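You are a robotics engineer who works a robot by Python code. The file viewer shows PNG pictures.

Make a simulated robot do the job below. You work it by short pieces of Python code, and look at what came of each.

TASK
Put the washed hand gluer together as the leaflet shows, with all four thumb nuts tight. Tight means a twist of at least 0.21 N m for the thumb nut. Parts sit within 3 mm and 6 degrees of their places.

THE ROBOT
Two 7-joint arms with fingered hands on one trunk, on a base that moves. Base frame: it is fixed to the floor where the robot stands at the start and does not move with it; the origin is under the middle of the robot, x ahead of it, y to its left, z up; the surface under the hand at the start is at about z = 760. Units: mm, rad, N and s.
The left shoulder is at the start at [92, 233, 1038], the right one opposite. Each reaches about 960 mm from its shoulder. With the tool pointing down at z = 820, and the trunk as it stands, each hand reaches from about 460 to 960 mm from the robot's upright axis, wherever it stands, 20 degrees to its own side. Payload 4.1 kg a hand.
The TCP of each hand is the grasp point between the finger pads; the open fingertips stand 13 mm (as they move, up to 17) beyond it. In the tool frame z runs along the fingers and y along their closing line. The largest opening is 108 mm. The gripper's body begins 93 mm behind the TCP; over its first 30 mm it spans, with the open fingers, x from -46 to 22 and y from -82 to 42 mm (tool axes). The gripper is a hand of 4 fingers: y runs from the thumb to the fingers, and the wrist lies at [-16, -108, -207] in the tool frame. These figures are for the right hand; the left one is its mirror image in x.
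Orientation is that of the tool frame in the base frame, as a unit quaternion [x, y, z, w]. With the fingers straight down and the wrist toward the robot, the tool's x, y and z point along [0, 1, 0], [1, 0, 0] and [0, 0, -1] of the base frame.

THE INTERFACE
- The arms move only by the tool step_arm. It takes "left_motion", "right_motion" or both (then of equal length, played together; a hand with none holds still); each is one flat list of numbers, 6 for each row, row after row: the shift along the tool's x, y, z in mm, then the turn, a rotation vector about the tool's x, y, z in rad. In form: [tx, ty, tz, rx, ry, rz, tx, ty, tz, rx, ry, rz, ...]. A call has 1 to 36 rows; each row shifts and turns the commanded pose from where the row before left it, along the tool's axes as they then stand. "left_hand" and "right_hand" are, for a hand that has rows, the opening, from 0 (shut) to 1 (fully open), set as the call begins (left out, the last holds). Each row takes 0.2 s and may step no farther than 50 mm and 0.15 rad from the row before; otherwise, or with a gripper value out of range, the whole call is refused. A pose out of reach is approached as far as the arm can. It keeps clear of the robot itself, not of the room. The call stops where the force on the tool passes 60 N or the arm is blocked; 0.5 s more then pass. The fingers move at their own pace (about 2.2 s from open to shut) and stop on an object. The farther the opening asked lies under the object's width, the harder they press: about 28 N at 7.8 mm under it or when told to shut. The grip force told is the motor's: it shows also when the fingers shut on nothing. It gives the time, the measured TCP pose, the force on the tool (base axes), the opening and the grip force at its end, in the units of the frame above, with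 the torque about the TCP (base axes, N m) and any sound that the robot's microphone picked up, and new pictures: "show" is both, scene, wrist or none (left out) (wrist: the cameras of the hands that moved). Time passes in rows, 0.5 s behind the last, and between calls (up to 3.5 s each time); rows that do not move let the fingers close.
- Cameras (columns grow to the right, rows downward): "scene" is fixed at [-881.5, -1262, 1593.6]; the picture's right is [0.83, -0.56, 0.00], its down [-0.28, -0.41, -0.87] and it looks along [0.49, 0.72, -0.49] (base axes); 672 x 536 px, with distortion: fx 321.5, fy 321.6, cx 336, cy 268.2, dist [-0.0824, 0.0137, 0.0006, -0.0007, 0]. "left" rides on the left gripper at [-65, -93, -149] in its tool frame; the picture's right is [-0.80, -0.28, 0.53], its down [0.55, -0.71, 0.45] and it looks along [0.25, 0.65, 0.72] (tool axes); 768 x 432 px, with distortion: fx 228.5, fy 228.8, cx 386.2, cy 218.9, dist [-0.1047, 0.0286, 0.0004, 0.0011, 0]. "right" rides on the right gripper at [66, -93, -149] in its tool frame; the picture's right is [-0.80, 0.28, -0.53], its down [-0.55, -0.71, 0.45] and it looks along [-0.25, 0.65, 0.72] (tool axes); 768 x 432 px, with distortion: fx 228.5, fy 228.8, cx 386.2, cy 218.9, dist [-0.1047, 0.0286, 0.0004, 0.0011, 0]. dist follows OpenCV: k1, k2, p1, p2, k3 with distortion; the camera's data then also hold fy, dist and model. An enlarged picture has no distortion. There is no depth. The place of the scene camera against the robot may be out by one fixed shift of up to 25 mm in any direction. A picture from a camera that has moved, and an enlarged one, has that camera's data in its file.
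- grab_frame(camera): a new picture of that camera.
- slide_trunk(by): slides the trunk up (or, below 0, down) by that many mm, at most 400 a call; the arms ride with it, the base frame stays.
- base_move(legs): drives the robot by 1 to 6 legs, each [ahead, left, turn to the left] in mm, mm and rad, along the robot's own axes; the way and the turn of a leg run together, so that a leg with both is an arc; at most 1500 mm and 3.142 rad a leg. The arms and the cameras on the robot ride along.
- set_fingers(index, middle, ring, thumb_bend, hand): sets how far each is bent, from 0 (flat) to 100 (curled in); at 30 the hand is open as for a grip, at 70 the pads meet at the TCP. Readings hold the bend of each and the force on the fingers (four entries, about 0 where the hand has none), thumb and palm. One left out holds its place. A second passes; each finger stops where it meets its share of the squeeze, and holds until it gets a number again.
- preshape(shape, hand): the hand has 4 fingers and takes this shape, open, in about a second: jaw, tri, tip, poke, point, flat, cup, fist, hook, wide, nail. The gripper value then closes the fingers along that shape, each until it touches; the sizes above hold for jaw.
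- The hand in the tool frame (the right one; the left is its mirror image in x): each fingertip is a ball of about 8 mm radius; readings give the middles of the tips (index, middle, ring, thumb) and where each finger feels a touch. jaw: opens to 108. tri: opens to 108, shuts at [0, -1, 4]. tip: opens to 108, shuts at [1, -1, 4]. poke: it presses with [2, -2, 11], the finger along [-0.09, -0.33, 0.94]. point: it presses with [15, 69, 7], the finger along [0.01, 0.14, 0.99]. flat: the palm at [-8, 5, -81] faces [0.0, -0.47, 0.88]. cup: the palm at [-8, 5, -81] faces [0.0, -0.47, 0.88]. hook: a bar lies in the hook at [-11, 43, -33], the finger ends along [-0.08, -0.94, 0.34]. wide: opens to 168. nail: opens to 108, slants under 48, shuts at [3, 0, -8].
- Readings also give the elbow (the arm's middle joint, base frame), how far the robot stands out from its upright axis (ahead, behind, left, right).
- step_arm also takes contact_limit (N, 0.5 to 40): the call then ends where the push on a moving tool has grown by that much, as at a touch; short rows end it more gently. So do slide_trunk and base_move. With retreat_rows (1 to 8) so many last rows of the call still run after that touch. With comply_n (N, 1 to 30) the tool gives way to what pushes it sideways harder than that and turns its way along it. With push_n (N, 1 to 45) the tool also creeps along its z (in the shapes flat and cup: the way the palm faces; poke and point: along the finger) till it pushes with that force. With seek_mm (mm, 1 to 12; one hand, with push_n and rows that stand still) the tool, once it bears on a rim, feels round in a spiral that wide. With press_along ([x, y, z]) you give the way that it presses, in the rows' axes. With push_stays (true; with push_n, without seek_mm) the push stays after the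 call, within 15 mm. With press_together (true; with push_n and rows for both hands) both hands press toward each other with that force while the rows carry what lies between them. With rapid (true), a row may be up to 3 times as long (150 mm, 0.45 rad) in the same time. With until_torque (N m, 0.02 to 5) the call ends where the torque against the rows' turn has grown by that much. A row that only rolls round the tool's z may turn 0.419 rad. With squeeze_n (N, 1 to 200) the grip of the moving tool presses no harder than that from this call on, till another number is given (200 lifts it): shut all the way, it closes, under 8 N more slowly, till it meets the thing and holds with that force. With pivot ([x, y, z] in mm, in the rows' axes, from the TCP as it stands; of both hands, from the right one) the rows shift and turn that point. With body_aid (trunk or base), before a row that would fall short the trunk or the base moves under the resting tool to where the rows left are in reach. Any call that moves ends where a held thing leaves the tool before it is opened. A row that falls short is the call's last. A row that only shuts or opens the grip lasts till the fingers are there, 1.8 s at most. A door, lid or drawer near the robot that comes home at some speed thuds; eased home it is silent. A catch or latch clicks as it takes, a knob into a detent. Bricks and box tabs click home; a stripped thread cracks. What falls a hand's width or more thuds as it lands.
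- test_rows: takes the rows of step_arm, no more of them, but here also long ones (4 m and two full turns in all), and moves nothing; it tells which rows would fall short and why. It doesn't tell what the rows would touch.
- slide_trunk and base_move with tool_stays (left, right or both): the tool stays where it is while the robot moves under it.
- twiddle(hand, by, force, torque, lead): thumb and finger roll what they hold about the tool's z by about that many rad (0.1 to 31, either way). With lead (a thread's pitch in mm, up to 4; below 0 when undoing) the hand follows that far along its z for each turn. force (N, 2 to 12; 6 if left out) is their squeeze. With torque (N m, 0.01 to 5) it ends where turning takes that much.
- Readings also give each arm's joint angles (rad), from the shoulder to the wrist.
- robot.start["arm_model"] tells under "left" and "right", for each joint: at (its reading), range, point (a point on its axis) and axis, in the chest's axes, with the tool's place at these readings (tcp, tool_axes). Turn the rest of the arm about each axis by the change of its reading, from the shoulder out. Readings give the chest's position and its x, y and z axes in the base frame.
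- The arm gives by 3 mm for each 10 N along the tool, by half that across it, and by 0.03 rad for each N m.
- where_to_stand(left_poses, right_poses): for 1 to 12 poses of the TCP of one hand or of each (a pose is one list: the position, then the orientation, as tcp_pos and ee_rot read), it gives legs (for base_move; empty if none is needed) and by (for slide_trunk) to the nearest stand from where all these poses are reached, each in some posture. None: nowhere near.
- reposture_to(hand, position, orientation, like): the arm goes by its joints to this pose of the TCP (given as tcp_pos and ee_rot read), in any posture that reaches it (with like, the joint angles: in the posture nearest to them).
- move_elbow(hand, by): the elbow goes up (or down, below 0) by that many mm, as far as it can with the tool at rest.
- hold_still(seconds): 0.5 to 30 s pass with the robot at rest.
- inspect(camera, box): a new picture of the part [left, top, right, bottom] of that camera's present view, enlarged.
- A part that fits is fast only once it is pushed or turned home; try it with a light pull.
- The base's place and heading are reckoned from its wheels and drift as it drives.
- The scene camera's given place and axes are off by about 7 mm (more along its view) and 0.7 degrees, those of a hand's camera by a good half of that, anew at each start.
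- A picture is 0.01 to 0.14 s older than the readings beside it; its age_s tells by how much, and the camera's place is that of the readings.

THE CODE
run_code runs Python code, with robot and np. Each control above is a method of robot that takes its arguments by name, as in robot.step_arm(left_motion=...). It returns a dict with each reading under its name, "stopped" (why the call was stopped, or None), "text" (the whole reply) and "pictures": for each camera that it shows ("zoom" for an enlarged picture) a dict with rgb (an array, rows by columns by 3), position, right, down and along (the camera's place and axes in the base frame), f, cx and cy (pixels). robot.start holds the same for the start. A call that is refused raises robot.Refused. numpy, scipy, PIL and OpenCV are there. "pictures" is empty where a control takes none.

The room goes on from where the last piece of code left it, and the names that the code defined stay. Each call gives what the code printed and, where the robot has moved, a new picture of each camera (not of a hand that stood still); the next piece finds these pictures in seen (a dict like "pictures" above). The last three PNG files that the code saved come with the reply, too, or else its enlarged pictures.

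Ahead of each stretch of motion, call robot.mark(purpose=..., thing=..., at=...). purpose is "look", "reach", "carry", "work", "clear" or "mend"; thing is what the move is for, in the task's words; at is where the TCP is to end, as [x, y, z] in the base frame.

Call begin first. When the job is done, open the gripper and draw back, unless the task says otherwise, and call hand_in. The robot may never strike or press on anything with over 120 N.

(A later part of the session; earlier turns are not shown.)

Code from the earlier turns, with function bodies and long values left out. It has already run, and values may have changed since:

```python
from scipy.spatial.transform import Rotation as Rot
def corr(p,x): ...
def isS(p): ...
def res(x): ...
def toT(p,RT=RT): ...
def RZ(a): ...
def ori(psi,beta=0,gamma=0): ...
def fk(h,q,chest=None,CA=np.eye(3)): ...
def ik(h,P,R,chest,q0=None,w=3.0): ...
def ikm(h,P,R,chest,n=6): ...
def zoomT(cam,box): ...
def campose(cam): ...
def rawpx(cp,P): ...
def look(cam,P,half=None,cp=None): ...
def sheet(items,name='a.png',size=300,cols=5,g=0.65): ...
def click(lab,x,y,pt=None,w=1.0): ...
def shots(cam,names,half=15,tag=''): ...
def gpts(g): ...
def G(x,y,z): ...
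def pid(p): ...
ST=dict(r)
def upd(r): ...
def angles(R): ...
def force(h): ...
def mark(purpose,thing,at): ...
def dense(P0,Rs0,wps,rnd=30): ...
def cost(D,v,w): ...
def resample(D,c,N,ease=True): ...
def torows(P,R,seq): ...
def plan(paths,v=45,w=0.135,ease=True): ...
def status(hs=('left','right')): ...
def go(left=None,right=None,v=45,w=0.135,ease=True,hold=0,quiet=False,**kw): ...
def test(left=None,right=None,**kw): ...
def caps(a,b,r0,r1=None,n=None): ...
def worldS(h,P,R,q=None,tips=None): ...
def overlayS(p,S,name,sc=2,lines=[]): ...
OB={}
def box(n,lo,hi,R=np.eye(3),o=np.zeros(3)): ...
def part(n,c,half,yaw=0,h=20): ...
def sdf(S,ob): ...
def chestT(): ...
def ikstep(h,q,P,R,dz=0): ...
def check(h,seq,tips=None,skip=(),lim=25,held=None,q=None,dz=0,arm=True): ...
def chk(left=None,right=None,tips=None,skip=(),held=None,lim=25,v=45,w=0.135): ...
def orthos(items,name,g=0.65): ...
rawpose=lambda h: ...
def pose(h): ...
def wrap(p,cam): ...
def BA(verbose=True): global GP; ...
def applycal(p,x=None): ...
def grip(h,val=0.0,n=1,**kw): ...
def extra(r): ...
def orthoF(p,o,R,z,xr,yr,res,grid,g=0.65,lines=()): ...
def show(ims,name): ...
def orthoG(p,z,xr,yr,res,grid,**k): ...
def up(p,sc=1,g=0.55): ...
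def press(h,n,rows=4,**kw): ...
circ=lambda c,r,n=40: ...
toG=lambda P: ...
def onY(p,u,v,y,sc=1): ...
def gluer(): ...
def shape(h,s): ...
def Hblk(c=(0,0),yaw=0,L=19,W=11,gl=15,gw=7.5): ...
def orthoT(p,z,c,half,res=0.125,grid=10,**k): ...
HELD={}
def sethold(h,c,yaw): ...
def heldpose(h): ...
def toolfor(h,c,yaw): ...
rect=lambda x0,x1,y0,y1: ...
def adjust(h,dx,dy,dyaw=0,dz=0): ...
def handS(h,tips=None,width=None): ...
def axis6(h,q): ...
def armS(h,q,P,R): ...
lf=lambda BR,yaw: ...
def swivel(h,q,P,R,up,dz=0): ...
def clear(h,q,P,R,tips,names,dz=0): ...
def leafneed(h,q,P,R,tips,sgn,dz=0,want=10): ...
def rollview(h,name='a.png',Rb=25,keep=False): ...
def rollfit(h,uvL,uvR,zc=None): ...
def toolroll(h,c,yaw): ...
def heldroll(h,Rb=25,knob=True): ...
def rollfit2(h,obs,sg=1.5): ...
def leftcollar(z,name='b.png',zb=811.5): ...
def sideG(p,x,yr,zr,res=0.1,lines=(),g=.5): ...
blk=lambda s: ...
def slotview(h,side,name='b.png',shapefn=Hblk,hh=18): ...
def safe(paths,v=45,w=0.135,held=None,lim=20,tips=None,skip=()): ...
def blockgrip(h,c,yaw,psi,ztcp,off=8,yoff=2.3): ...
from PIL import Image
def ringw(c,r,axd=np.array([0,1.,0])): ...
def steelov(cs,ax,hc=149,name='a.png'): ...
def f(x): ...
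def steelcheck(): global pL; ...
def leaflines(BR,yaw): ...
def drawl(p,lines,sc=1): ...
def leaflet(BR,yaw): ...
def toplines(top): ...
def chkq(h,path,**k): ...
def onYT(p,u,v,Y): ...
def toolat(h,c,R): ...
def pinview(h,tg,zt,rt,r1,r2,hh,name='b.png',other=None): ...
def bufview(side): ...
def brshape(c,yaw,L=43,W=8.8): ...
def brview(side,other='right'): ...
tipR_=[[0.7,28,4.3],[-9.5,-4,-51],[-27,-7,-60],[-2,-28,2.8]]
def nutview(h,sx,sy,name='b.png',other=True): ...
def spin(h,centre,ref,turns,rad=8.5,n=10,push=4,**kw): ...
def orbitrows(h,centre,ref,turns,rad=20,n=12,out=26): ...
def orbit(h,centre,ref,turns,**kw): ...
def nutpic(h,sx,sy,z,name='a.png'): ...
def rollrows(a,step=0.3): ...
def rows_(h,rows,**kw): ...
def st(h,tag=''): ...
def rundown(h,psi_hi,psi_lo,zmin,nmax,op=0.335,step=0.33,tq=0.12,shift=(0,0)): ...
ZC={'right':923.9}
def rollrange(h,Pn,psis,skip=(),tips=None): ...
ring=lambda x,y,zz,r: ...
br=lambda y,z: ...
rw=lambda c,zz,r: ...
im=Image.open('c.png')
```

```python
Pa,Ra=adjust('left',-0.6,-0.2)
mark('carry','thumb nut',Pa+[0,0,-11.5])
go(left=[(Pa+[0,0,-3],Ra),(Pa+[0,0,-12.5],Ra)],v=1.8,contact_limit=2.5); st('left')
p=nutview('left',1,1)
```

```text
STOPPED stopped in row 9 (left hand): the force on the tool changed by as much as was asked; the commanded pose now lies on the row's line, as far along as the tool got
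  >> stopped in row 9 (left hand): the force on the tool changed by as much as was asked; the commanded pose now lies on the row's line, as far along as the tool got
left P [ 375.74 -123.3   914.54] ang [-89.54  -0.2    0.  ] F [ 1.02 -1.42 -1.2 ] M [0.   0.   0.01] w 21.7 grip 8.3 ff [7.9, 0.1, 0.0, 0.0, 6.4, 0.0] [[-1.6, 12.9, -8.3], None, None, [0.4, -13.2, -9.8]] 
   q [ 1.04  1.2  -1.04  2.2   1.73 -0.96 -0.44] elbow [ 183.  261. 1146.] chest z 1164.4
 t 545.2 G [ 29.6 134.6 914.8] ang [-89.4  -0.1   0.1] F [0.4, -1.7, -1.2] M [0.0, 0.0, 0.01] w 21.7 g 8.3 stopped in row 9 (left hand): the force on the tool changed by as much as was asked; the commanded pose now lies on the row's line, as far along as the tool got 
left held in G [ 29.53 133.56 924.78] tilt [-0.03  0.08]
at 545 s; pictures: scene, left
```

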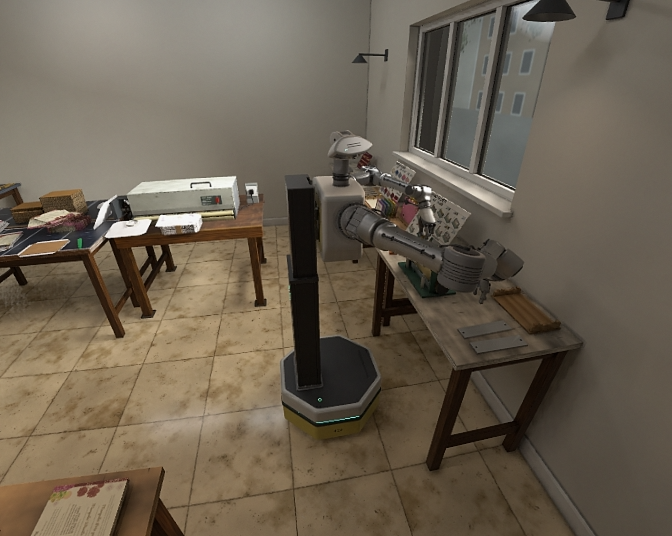

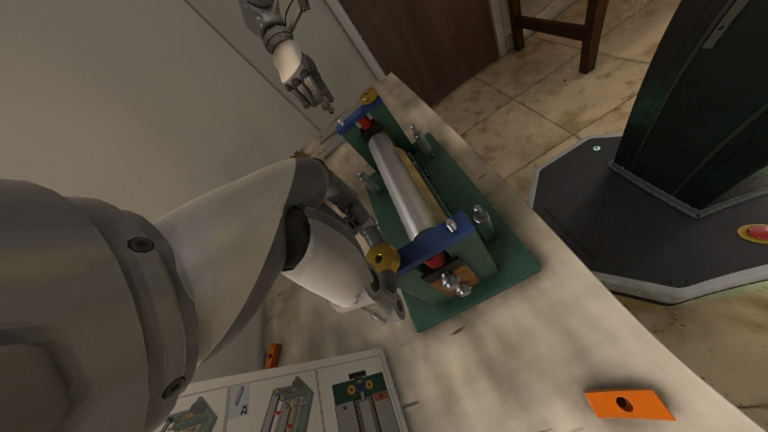

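View /workdir/runs/start0/b.png

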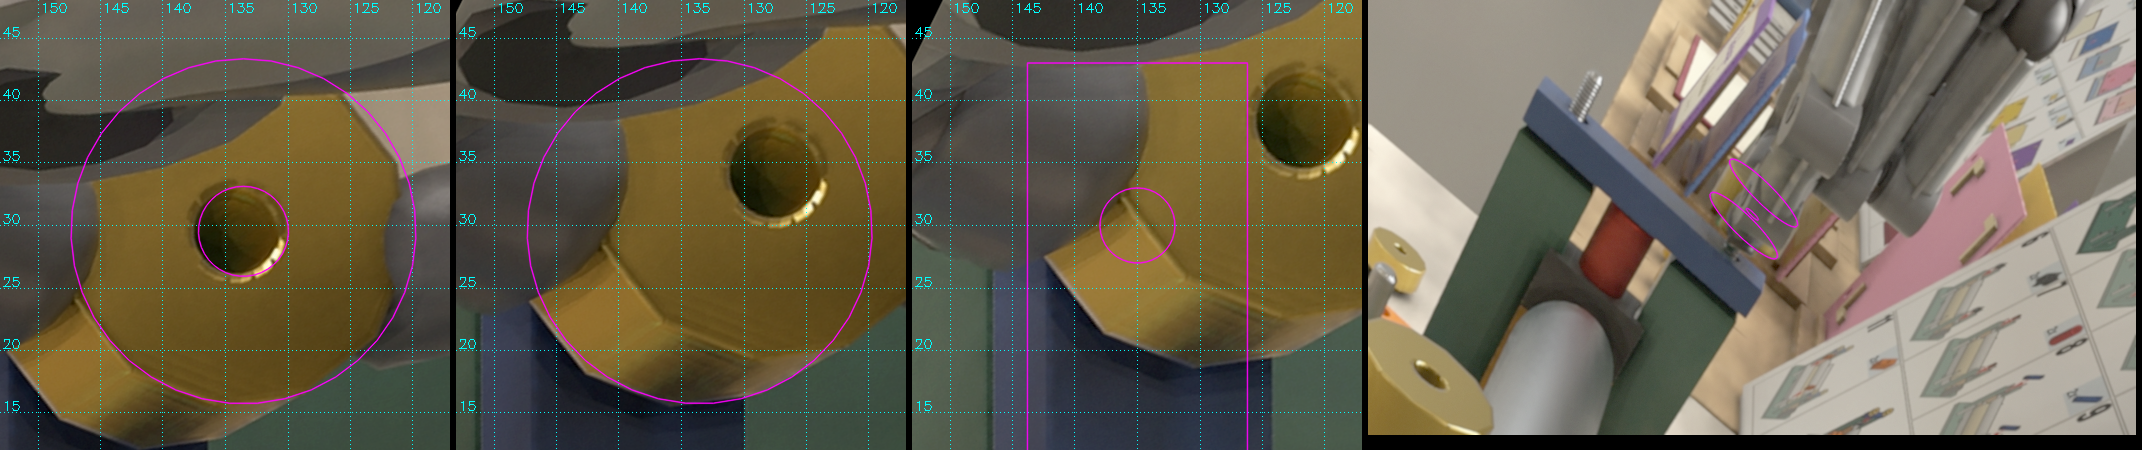

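```python
mark('work','thumb nut',pose('left')[0]+[0,0,-4.5])
r=rows_('left',[[0.]*6]*2+rollrows(np.radians(95),0.25),push_n=2.5,until_torque=0.12,pivot=[-0.6,0.5,0]); extra(r); st('left')
pa,po=nutpic('left',1,1,925.0)
```

```text
t 547.7 G [ 28.8 134.9 914.5] ang [175.6   0.1  -0.1] F [-0.6, -1.0, 1.9] M [0.0, 0.0, 0.04] w 22.1 g 7.8
at 548 s; pictures: scene, left, a.png
```

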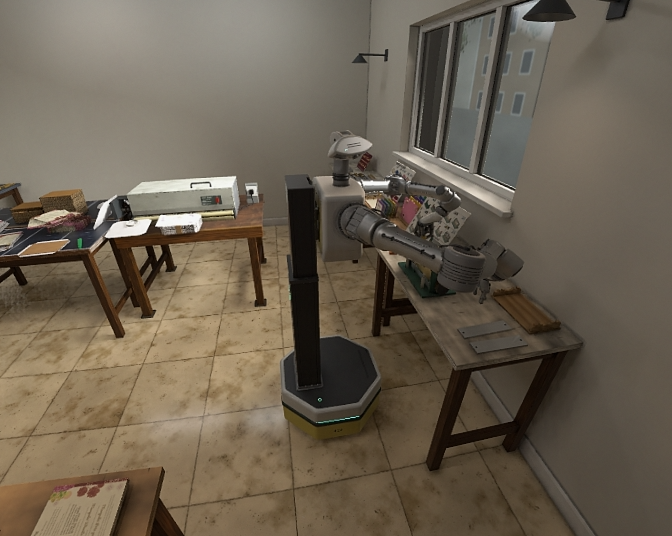

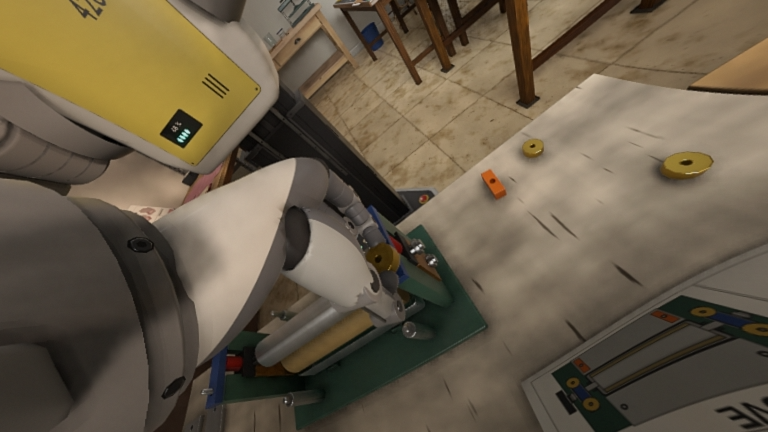

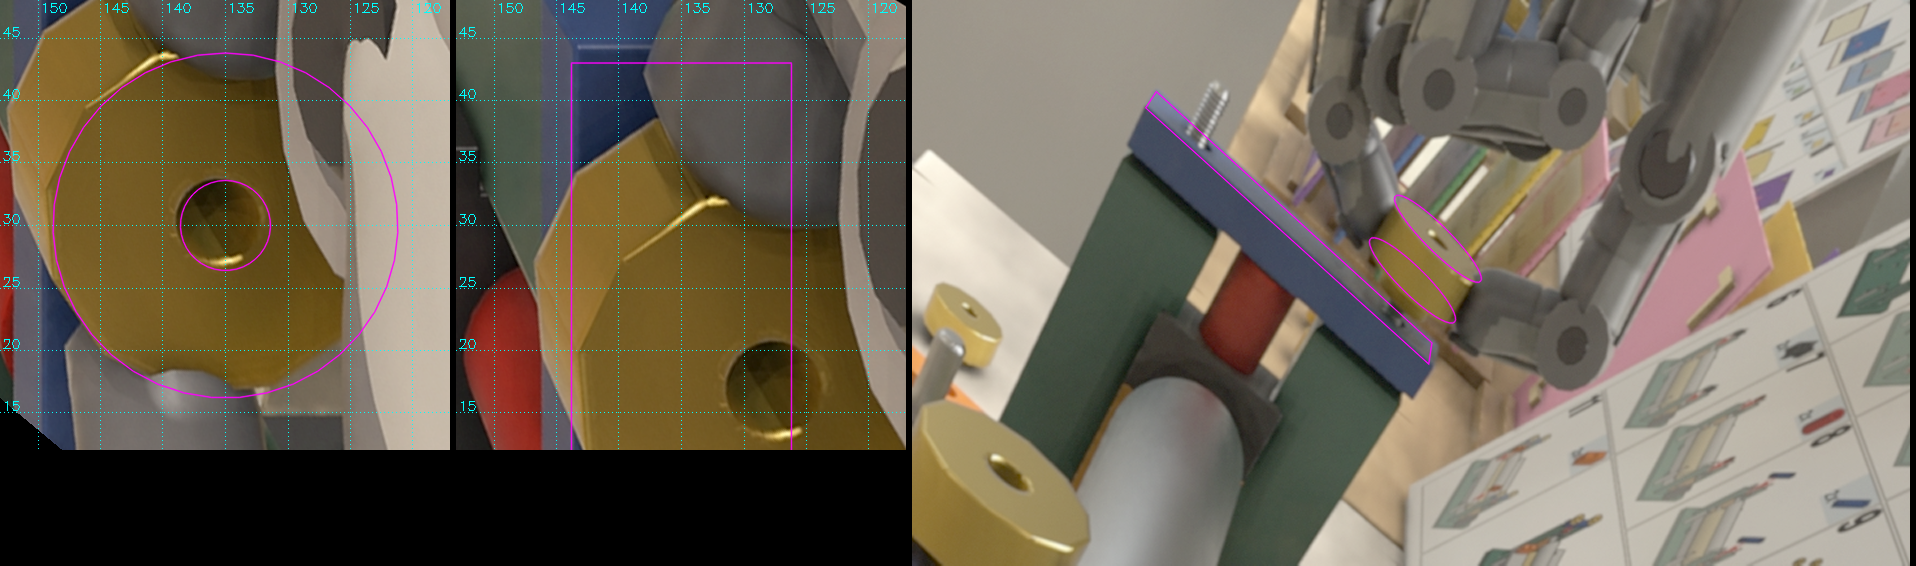

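```python
ZC['left']=914.5
res=rundown('left',-35,-195,910.6,3,shift=(0.5,0.3)); print(res)
pa,po=nutpic('left',1,1,923.6)
```

```text
0 t 554.6 G [ 30.8 135.5 912.8] ang [165.    0.5  -0.4] F [-1.4, -0.2, 0.1] M [-0.02, -0.01, 0.03] w 21.6 g 9.7  
1 t 562.3 G [ 29.3 135.1 912.5] ang [165.1   0.4  -0.3] F [-2.0, 1.1, -0.2] M [-0.05, -0.01, 0.04] w 22.6 g 4.3  
2 t 570.0 G [ 30.2 134.8 912.4] ang [164.9   0.4  -0.5] F [0.4, 2.4, 0.9] M [0.01, -0.05, 0.01] w 21.5 g 5.4  
False
at 570 s; pictures: scene, left, a.png
```

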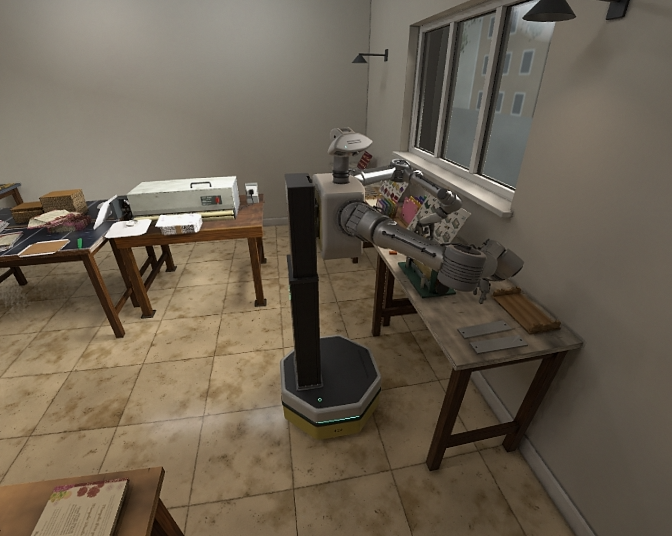

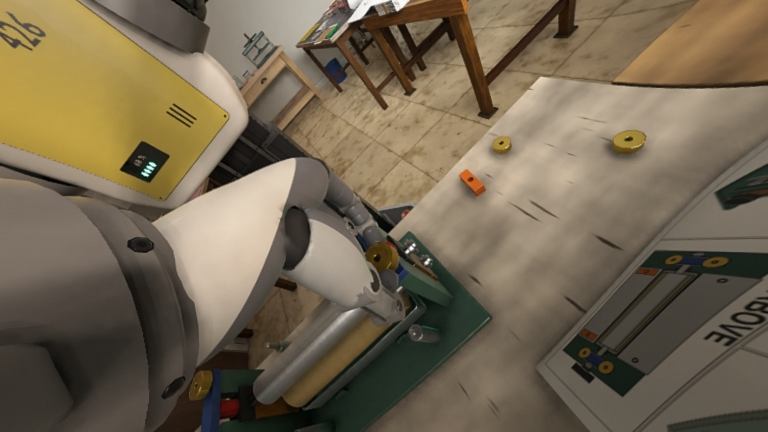

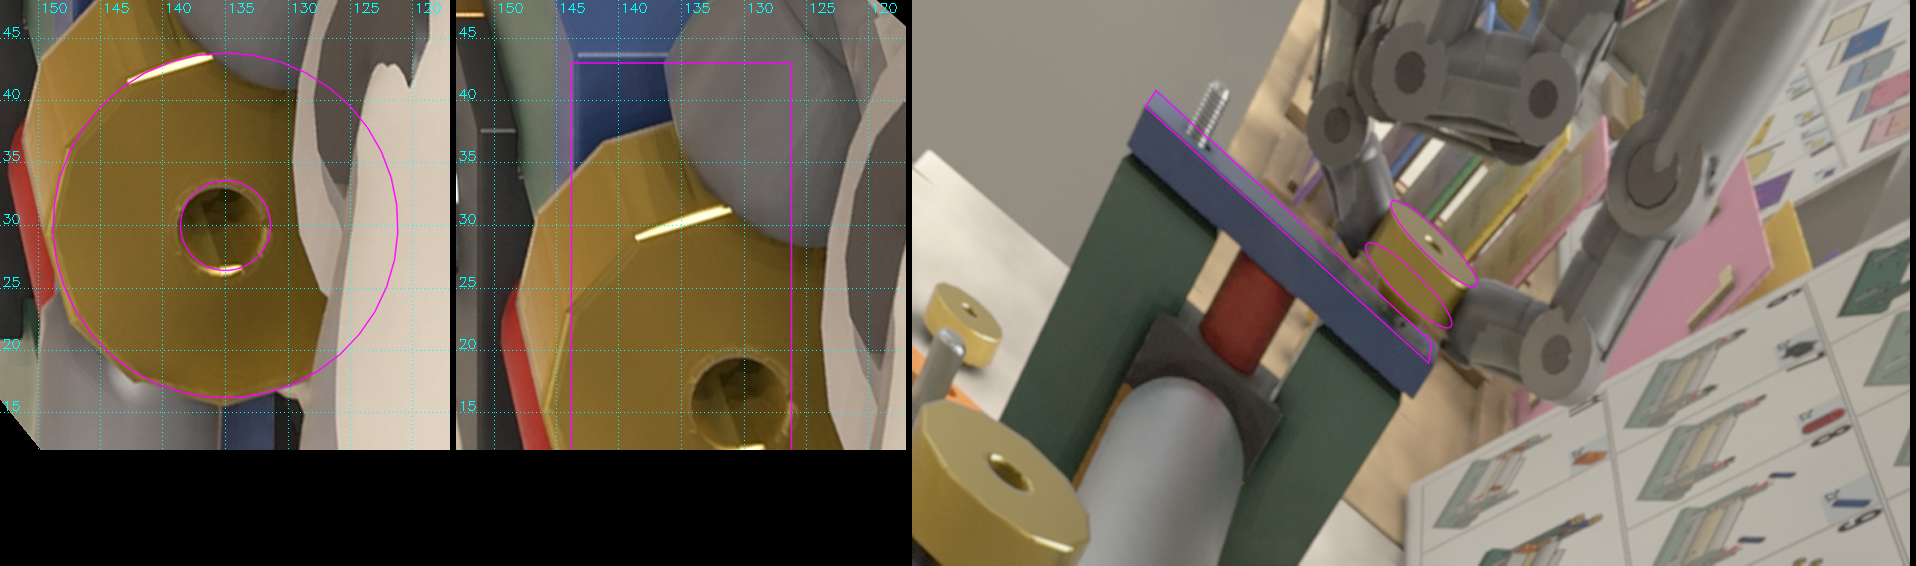

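```python
res=rundown('left',-35,-195,910.4,7); print(res)
pa,po=nutpic('left',1,1,920.8)
```

```text
0 t 577.6 G [ 29.4 135.1 911. ] ang [165.1   0.2  -0.1] F [-1.1, 1.1, 0.7] M [-0.02, -0.01, 0.0] w 22.0 g 4.4  
1 t 585.4 G [ 30.7 135.1 910. ] ang [165.    0.4  -0. ] F [-1.9, 0.7, -0.4] M [-0.04, -0.01, 0.0] w 22.2 g 4.6  
2 t 593.9 G [ 29.6 135.  910.9] ang [165.2  -0.   -0.4] F [-2.8, 0.6, 0.1] M [-0.05, -0.03, 0.03] w 21.4 g 7.9  
3 t 601.6 G [ 31.1 134.3 912.6] ang [164.5   0.3  -0.2] F [-2.4, -2.6, 0.6] M [-0.02, 0.0, 0.02] w 21.3 g 9.7  
4 t 609.4 G [ 30.1 133.8 910.6] ang [165.2   0.1  -0.4] F [-3.7, -1.6, 0.6] M [0.0, -0.01, 0.04] w 20.8 g 9.4  
  >> stopped in row 13 (left hand): the torque grew by the amount asked; the commanded pose is now the measured one
5 t 617.3 G [ 31.1 134.2 908.9] ang [166.9   0.8  -0.4] F [-0.8, 0.4, 0.7] M [-0.04, 0.04, 0.13] w 21.8 g 9.9 stopped in row 13 (left hand): the torque grew by the amount asked; the commanded pose is now the measured one 
True
at 617 s; pictures: scene, a.png
```

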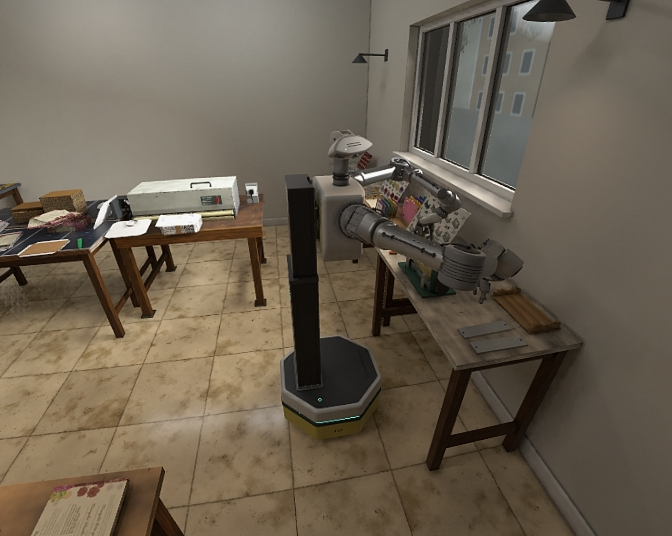

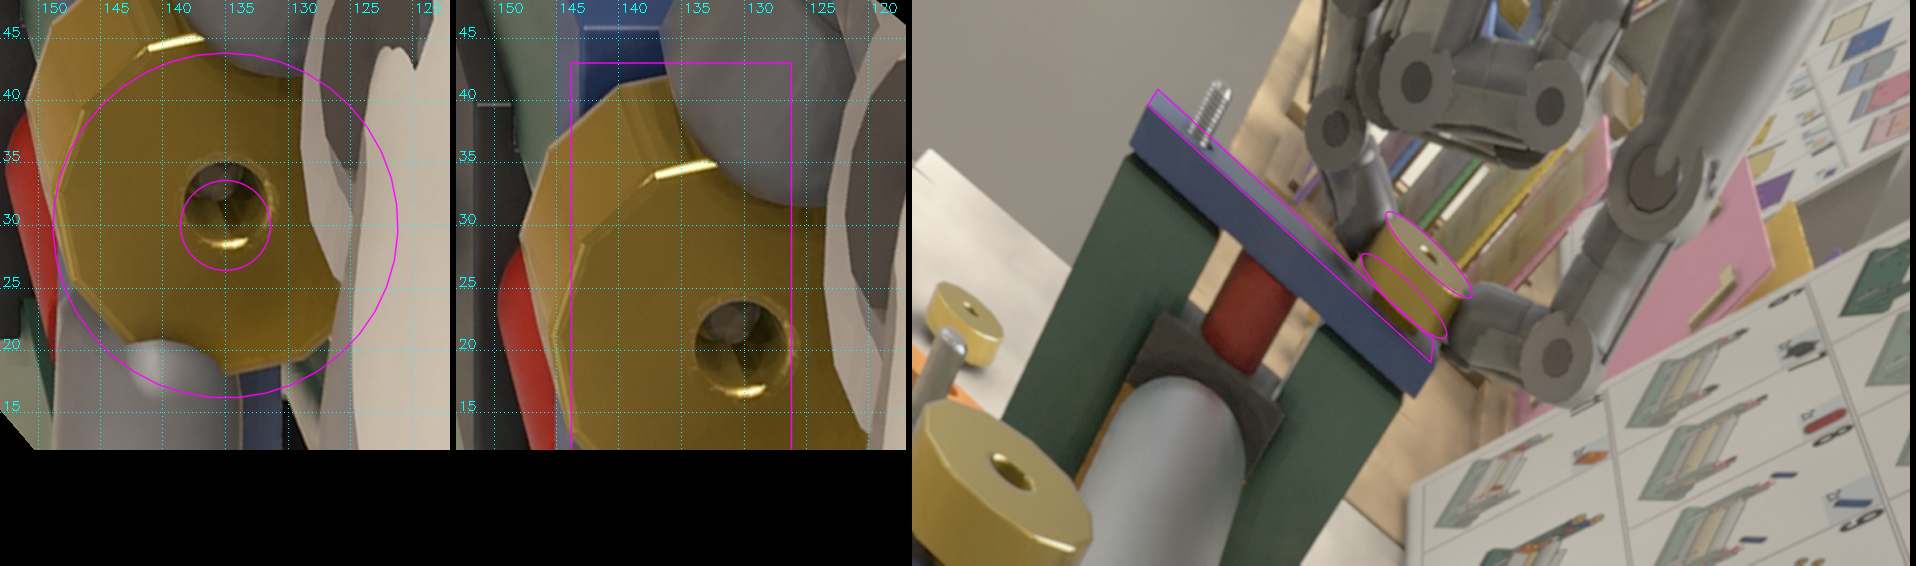

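```python
def tighten(h,psi0,dz=0,shift=(0,0),op=0.335,tq=0.30,amax=80,sq=24):
    P,R=rawpose(h); psi=angles(R)[0]; back=np.radians((psi0-psi+90)%360-90)
    d=R.T@np.r_[shift[0],shift[1],dz]
    r=rows_(h,[[0.]*6,np.r_[d,0,0,0]]+rollrows(-back,0.33),**{h+'_hand':op})
    if r['stopped']: st(h,'back'); return
    r=rows_(h,[[0.]*6]*5,squeeze_n=sq,**{h+'_hand':0.0}); extra(r); st(h,'grip')
    n=int(np.radians(amax)/0.07)
    r=rows_(h,[[0,0,0,0,0,0.07]]*n,until_torque=tq); extra(r); st(h,'turn'); print(ST[h+'_fingertips'])
tighten('left',-60,dz=0)
pa,po=nutpic('left',1,1,920.7)
```

```text
grip t 624.0 G [ 31.2 136.  909.2] ang [-60.4  -0.7  -0.5] F [-0.1, 2.1, -0.8] M [-0.03, -0.03, 0.04] w 20.4 g 23.5  
  >> stopped in row 17 (left hand): the torque grew by the amount asked; the commanded pose is now the measured one
turn t 630.6 G [ 31.  135.8 909.5] ang [-124.9    0.2   -1.1] F [0.9, 1.8, -0.9] M [-0.03, 0.0, 0.28] w 20.0 g 23.8 stopped in row 17 (left hand): the torque grew by the amount asked; the commanded pose is now the measured one 
[[-2.1, 17.8, -7.9], [10.7, -1.9, -63.3], [27.2, -4.9, -70.6], [-2.1, -18.6, -9.8]]
at 631 s; pictures: scene, left, a.png
```

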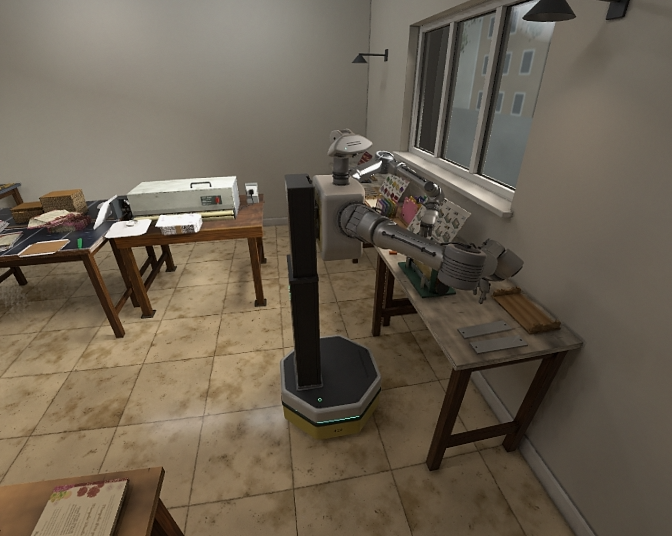

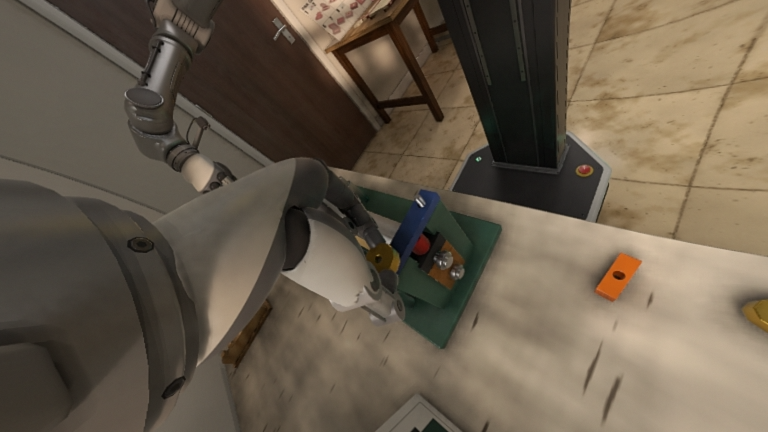

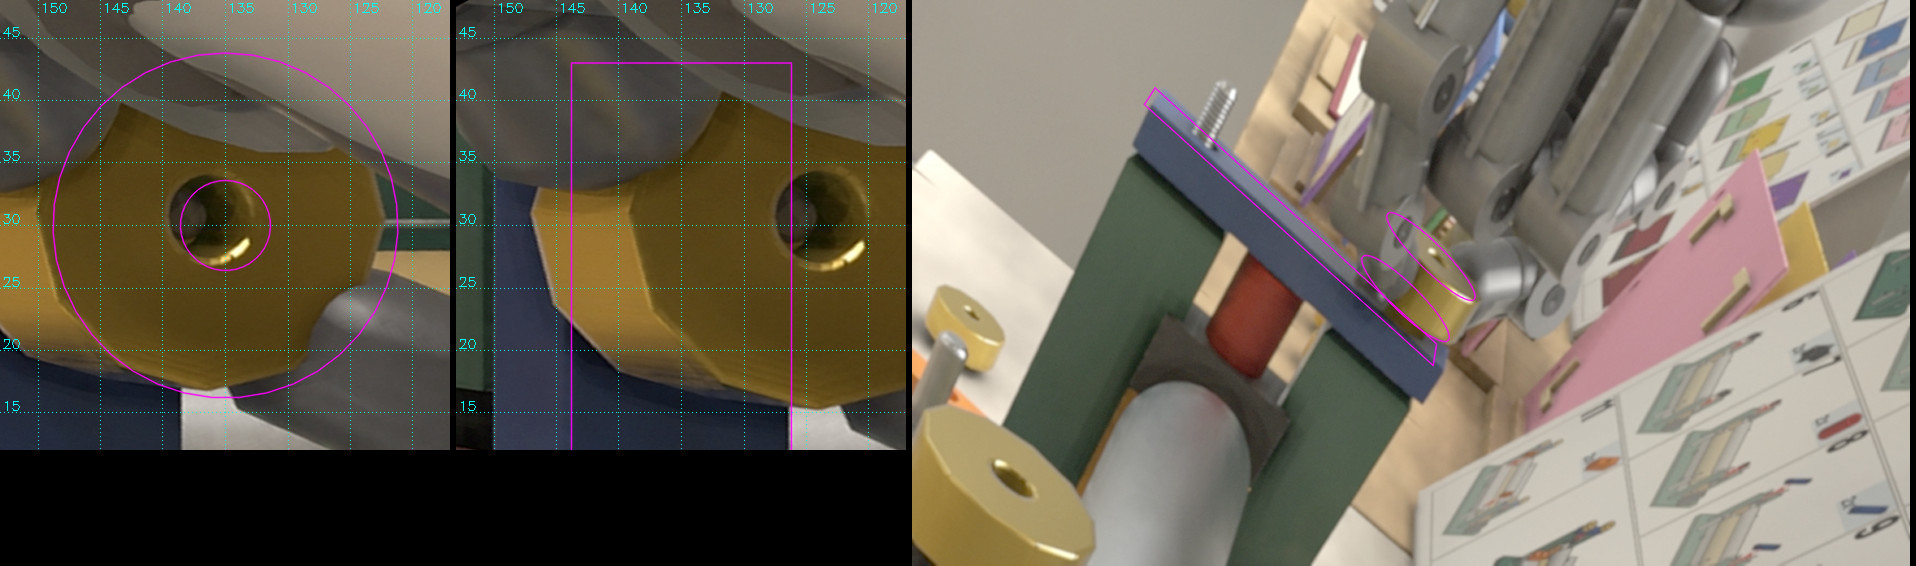

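```python
r=rows_('left',[[0,0,0,0,0,0.05]]*4+[[0.]*6]*2,until_torque=0.09); extra(r); st('left'); print(ST['left_fingertips']); print(r['text'][:900])
```

```text
>> stopped in row 3 (left hand): the torque grew by the amount asked; the commanded pose is now the measured one
 t 631.7 G [ 30.9 135.9 909.5] ang [-128.8    0.1   -1.4] F [-1.2, 2.5, -0.1] M [-0.01, 0.01, 0.29] w 20.2 g 23.6 stopped in row 3 (left hand): the torque grew by the amount asked; the commanded pose is now the measured one 
[[-2.3, 17.9, -6.4], [10.7, -1.9, -63.3], [27.2, -4.9, -70.6], [-2.1, -18.6, -9.8]]
t: 631.7
left_tcp_pos: [301.2, -256.6, 909.5]
left_ee_rot: [0.86, -0.51, -0.006, 0.011]
left_wrist_force: [-1.2, 2.5, -0.1]
left_moment: [-0.01, 0.01, 0.29]
left_width: 20.2
left_finger_force: 23.6
left_shape: nail
left_bend: [71.0, 100.0, 100.0, 26.0]
left_finger forces: [24.0, 0.0, 0.0, 0.0, 25.3, 0.0]
left_fingertips: [[-2.3, 17.9, -6.4], [10.7, -1.9, -63.3], [27.2, -4.9, -70.6], [-2.1, -18.6, -9.8]]
left_touch: [[-3.4, 13.3, -8.1], -, -, [1.1, -13.8, -9.0]]
left_joint angles: [1.438, 1.08, -1.459, 1.911, 2.288, -1.122, -1.363]
left_elbow: [301.2, 89.3, 1226.0]
right_tcp_pos: [139.9, -707.7, 879.2]
right_ee_rot: [0.282, 0.959, 0.001, 0.002]
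right_wrist_force: [0.7, 1.0, 0.4]
right_moment: [-0.01, 0.03, 0.0]
right_width: 41.3
right_finger_force: 0.1
right_shape: tip
right_bend: [54.0, 93.0, 95.0, 56.0]
right_finger forces: [0.0, 0.0, 0.0, 0.0, 0.0, 0.0]
right_fingertips: [[-0.4, 28.0,
at 632 s; pictures: scene, left
```

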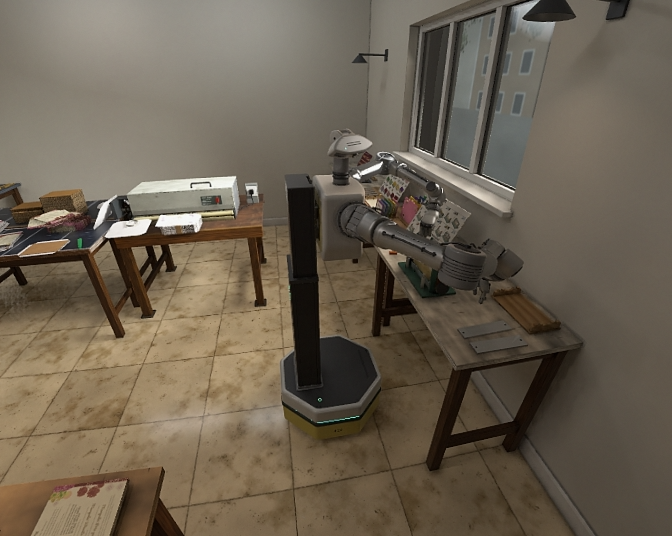

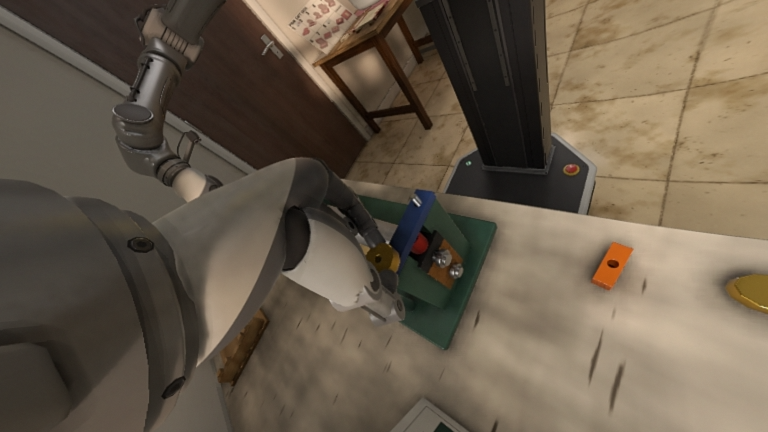

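```python
print({k:v for k,v in ST.items() if 'chest' in k})
print(list(OB.keys()))
print(np.shape(tipR_),tipR_)
```

```text
{'chest position': [-234.7, -203.2, 1171.7], 'chest axes': [[0.9225, -0.3861, -0.004], [0.3861, 0.9225, 0.0005], [0.0035, -0.002, 1.0]]}
['leaflet', 'lfoot', 'lstrut', 'lstrut2', 'table', 'wall', 'sill', 'boards', 'rack', 'gbase', 'postFL', 'studFL', 'pinFL', 'postFR', 'studFR', 'pinFR', 'postBL', 'studBL', 'pinBL', 'postBR', 'studBR', 'pinBR', 'nut1', 'gd1', 'trough', 'gd2', 'rackL', 'rackR', 'glue', 'knob', 'steel', 'nut3', 'colgL', 'colsL', 'blkL', 'bufL', 'colgR', 'colsR', 'blkR', 'bufR', 'bridgeL', 'bridgeR', 'nutFR']
(4, 3) [[0.7, 28, 4.3], [-9.5, -4, -51], [-27, -7, -60], [-2, -28, 2.8]]
at 632 s; pictures: none, as the robot has not moved
```

```python
c=G(30,135,0); box('nutBL',(-13,-13,910.5),(13,13,921),np.eye(3),np.array([c[0],c[1],0]))
tipL_=[[-x,y,z] for x,y,z in tipR_]
def trow(h,poses):
    """test long rows through poses"""
    P,R=pose(h); rows=[]
    for Q,S in poses:
        rows+=list(R.T@(np.array(Q,float)-P))+list(Rot.from_matrix(R.T@S).as_rotvec()); P,R=np.array(Q,float),S
    return robot.test_rows(**{h+'_motion':[float(x) for x in rows]})['text']
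PBR=G(30,-135,924); PFL=G(-30,135,924)
P,R=pose('left')
for nm,Pn in(('BR',PBR),('FL',PFL)):
  for psi in(-10,-30,-50,-70,-150,-170,-190,-210):
    print('left',nm,psi,trow('left',[(P+[0,0,40],R),(Pn+[0,0,30],ori(-110)),(Pn,ori(-110)),(Pn,ori((psi-110)/2)),(Pn,ori(psi))])[:150].replace('\n',' '))
P,R=pose('right')
for psi in(10,30,50,70,150,170,190,210):
    print('right BR',psi,trow('right',[(P+[0,0,60],R),(PBR+[0,0,30],ori(110)),(PBR,ori(110)),(PBR,ori((psi+110)/2)),(PBR,ori(psi))])[:150].replace('\n',' '))
for psi in(30,50,70,90,110):
    print('right nut1',psi,trow('right',[(P+[0,0,110],R),([271,-250,1000],ori(80)),([271,99,900],ori(psi)),([271.3,99.3,774.3],ori(psi))])[:150].replace('\n',' '))
```

```text
left BR -10 every row is in reach left fingertips at the last pose, as now bent (base frame): [[206.0, -516.0, 932.0], [195.0, -494.0, 988.0], [203.0, -479.0, 996
left BR -30 every row is in reach left fingertips at the last pose, as now bent (base frame): [[201.0, -520.0, 932.0], [198.0, -496.0, 988.0], [211.0, -484.0, 996
left BR -50 every row is in reach left fingertips at the last pose, as now bent (base frame): [[196.0, -522.0, 932.0], [201.0, -499.0, 988.0], [216.0, -492.0, 996
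left BR -70 every row is in reach left fingertips at the last pose, as now bent (base frame): [[189.0, -522.0, 932.0], [202.0, -502.0, 988.0], [219.0, -501.0, 996
left BR -150 every row is in reach left fingertips at the last pose, as now bent (base frame): [[174.0, -505.0, 931.0], [196.0, -514.0, 988.0], [200.0, -531.0, 996
left BR -170 every row is in reach left fingertips at the last pose, as now bent (base frame): [[175.0, -498.0, 931.0], [193.0, -515.0, 988.0], [191.0, -532.0, 996
left BR -190 every row is in reach left fingertips at the last pose, as now bent (base frame): [[178.0, -493.0, 931.0], [189.0, -514.0, 988.0], [182.0, -530.0, 996
left BR -210 every row is in reach left fingertips at the last pose, as now bent (base frame): [[183.0, -489.0, 931.0], [186.0, -513.0, 988.0], [173.0, -525.0, 995
left FL -10 left hand would fall short: row 5 (row 5: joint 3, 4 at its end (1 is at the shoulder); short by 1.0 mm and 0.436 rad; another posture of the arm reac
left FL -30 left hand would fall short: row 5 (row 5: joint 3, 4 at its end (1 is at the shoulder); short by 2.0 mm and 0.07 rad; another posture of the arm reach
left FL -50 every row is in reach left fingertips at the last pose, as now bent (base frame): [[247.0, -251.0, 931.0], [252.0, -227.0, 987.0], [268.0, -220.0, 995
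left FL -70 every row is in reach left fingertips at the last pose, as now bent (base frame): [[241.0, -251.0, 931.0], [254.0, -230.0, 987.0], [271.0, -229.0, 995
left FL -150 every row is in reach left fingertips at the last pose, as now bent (base frame): [[226.0, -233.0, 931.0], [248.0, -242.0, 987.0], [252.0, -259.0, 995
left FL -170 every row is in reach left fingertips at the last pose, as now bent (base frame): [[227.0, -227.0, 931.0], [244.0, -243.0, 987.0], [242.0, -260.0, 995
left FL -190 every row is in reach left fingertips at the last pose, as now bent (base frame): [[230.0, -221.0, 931.0], [241.0, -243.0, 987.0], [233.0, -258.0, 995
left FL -210 every row is in reach left fingertips at the last pose, as now bent (base frame): [[235.0, -217.0, 931.0], [237.0, -241.0, 987.0], [225.0, -253.0, 995
right BR 10 every row is in reach right fingertips at the last pose, as now bent (base frame): [[223.0, -511.0, 919.0], [190.0, -514.0, 974.0], [183.0, -530.0, 98
right BR 30 every row is in reach right fingertips at the last pose, as now bent (base frame): [[224.0, -502.0, 919.0], [193.0, -516.0, 974.0], [192.0, -533.0, 98
right BR 50 every row is in reach right fingertips at the last pose, as now bent (base frame): [[221.0, -492.0, 919.0], [197.0, -516.0, 974.0], [202.0, -532.0, 98
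right BR 70 every row is in reach right fingertips at the last pose, as now bent (base frame): [[215.0, -485.0, 919.0], [200.0, -515.0, 974.0], [211.0, -528.0, 98
right BR 150 every row is in reach right fingertips at the last pose, as now bent (base frame): [[179.0, -483.0, 919.0], [206.0, -502.0, 974.0], [221.0, -494.0, 98
right BR 170 every row is in reach right fingertips at the last pose, as now bent (base frame): [[172.0, -490.0, 919.0], [204.0, -499.0, 974.0], [216.0, -486.0, 98
right BR 190 every row is in reach right fingertips at the last pose, as now bent (base frame): [[168.0, -499.0, 919.0], [202.0, -496.0, 974.0], [208.0, -480.0, 98
right BR 210 every row is in reach right fingertips at the last pose, as now bent (base frame): [[168.0, -509.0, 919.0], [198.0, -495.0, 974.0], [199.0, -477.0, 98
right nut1 30 every row is in reach right fingertips at the last pose, as now bent (base frame): [[317.0, -8.0, 768.0], [287.0, -22.0, 823.0], [286.0, -39.0, 832.0]
right nut1 50 every row is in reach right fingertips at the last pose, as now bent (base frame): [[314.0, 1.0, 768.0], [291.0, -23.0, 823.0], [296.0, -39.0, 832.0],
right nut1 70 every row is in reach right fingertips at the last pose, as now bent (base frame): [[309.0, 9.0, 768.0], [294.0, -22.0, 823.0], [305.0, -35.0, 832.0],
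right nut1 90 every row is in reach right fingertips at the last pose, as now bent (base frame): [[300.0, 14.0, 768.0], [297.0, -19.0, 823.0], [312.0, -29.0, 832.0]
right nut1 110 right hand would fall short: row 3 (row 3: the arm would meet the other arm; short by 38.0 mm and 0.052 rad; another posture of the arm reaches the la
at 632 s; pictures: scene
```

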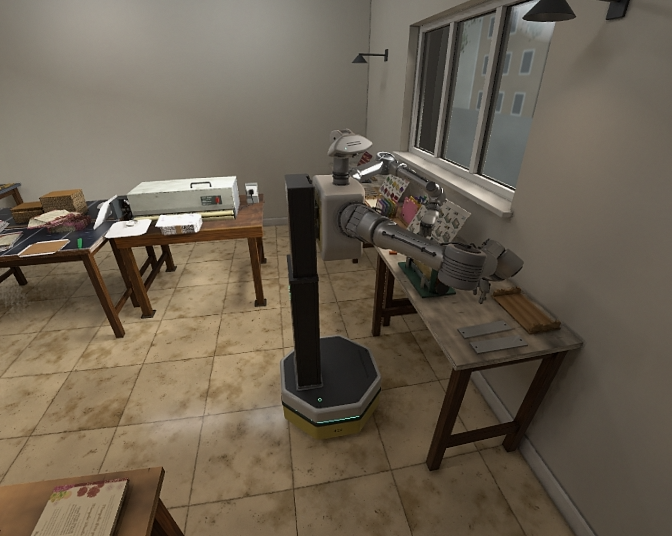

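```python
P,R=pose('left'); HELD.pop('left',None)
mark('clear','thumb nut',P+[0,0,35])
r=rows_('left',[[0.]*6]*2+[[0,0,-d,0,0,0] for d in(6,14,15)],left_hand=0.36); st('left')
shape('left','tip')
N3=np.array([401.8,163.5,774.3])
path=[([385,20,940],ori(-100),50),(N3+[0,0,45],ori(-80),15),(N3+[0,0,22],ori(-80))]
ok=safe({'left':path},tips=tipR_,skip=('nut3',))
```

```text
t 634.0 G [ 30.2 135.7 945.3] ang [-129.3    0.2   -1.4] F [0.7, 0.1, -0.3] M [0.01, 0.01, 0.01] w 39.3 g 0.0  
left rows 11 ik err 0.3 end q [ 1.01  1.43 -1.4   1.62  2.32 -0.87 -1.41] 
   near: {'studBL': (17.6, 0, (-1, 28, 6)), 'nutBL': (9.4, 1, (-1, 28, 6))}
at 635 s; pictures: scene, left
```

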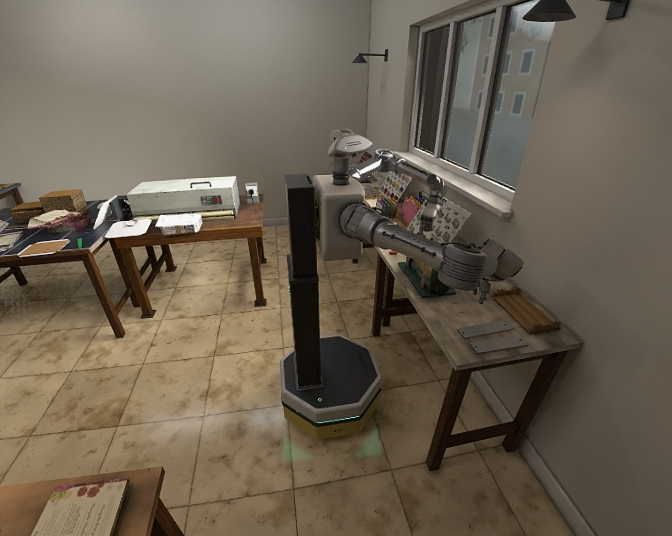

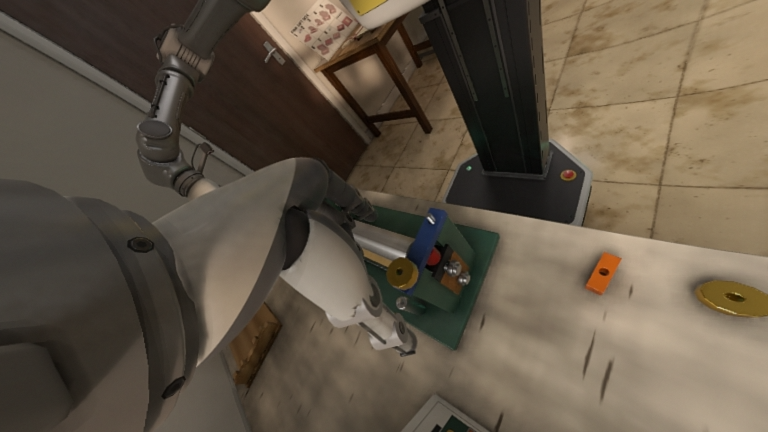

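```python
path=[([381,-40,958],ori(-112),30),([392,60,925],ori(-95),60),(N3+[0,0,50],ori(-80),15),(N3+[0,0,20],ori(-80))]
mark('reach','thumb nut',N3)
if safe({'left':path},tips=tipR_,skip=('nut3',)):
    go(left=path,left_hand=0.38)
    p=look('left',[401.8,163.5,772],half=45)
    show([orthoT(p,772.6,(382,422),(143.5,183.5),0.08,5,lines=[circ((401.8,163.5),13.8),circ((401.8,163.5),3.6)]),up(p)],'a.png')
    print(ST['left_fingertips'])
```

```text
left rows 11 ik err 0.3 end q [ 1.    1.43 -1.4   1.62  2.33 -0.87 -1.41] 
   near: {'studBL': (19.5, 0, (-1, 28, 6)), 'nutBL': (12.3, 0, (-1, 28, 6))}
left P [400.9  163.24 794.3 ] ang [-80.02  -0.03   0.1 ] F [-0.07 -0.35 -0.2 ] M [ 0.02 -0.03 -0.01] w 40.6 grip 0.1 ff [0.0, 0.1, 0.1, 0.0, 0.1, 0.0]  
   q [ 1.1   1.46 -1.5   1.64  2.38 -0.84 -1.44] elbow [ 113.  307. 1195.] chest z 1160.6
[[-0.7, 28.1, 4.0], [9.9, -4.0, -51.6], [27.1, -5.6, -60.3], [2.3, -29.1, 3.5]]
at 638 s; pictures: scene, left
```

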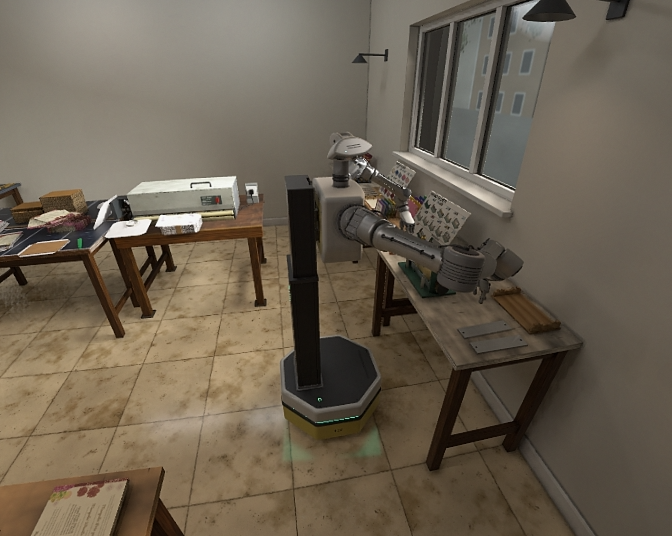

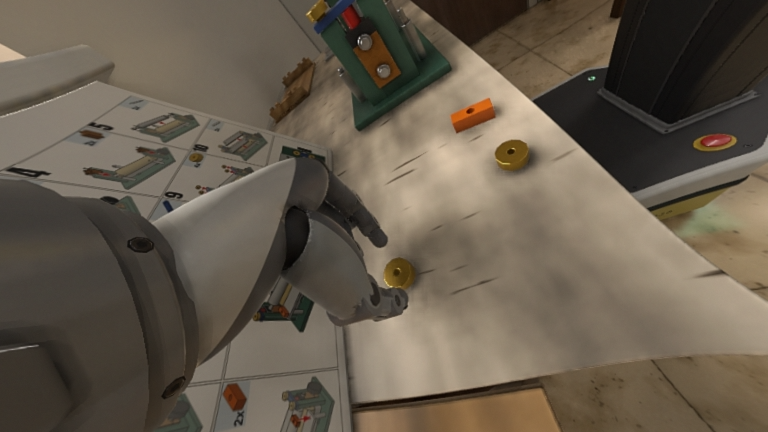

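View /workdir/runs/start0/a.png

```text
read_image /workdir/runs/start0/a.png failed: ret.returncode=1, ret.stderr=b'convert: the picture is 5380x3600 pixels; each side may be at most 4096\n'
```

```python
def tablenut(h,c,name='a.png'):
    p=look(h,[c[0],c[1],772],half=45)
    show([orthoT(p,772.6,c,20,0.08,5,lines=[circ(c[:2],13.8),circ(c[:2],3.6)]),up(p)],name); return p
p=tablenut('left',N3)
```

```text
at 638 s; pictures: a.png
```

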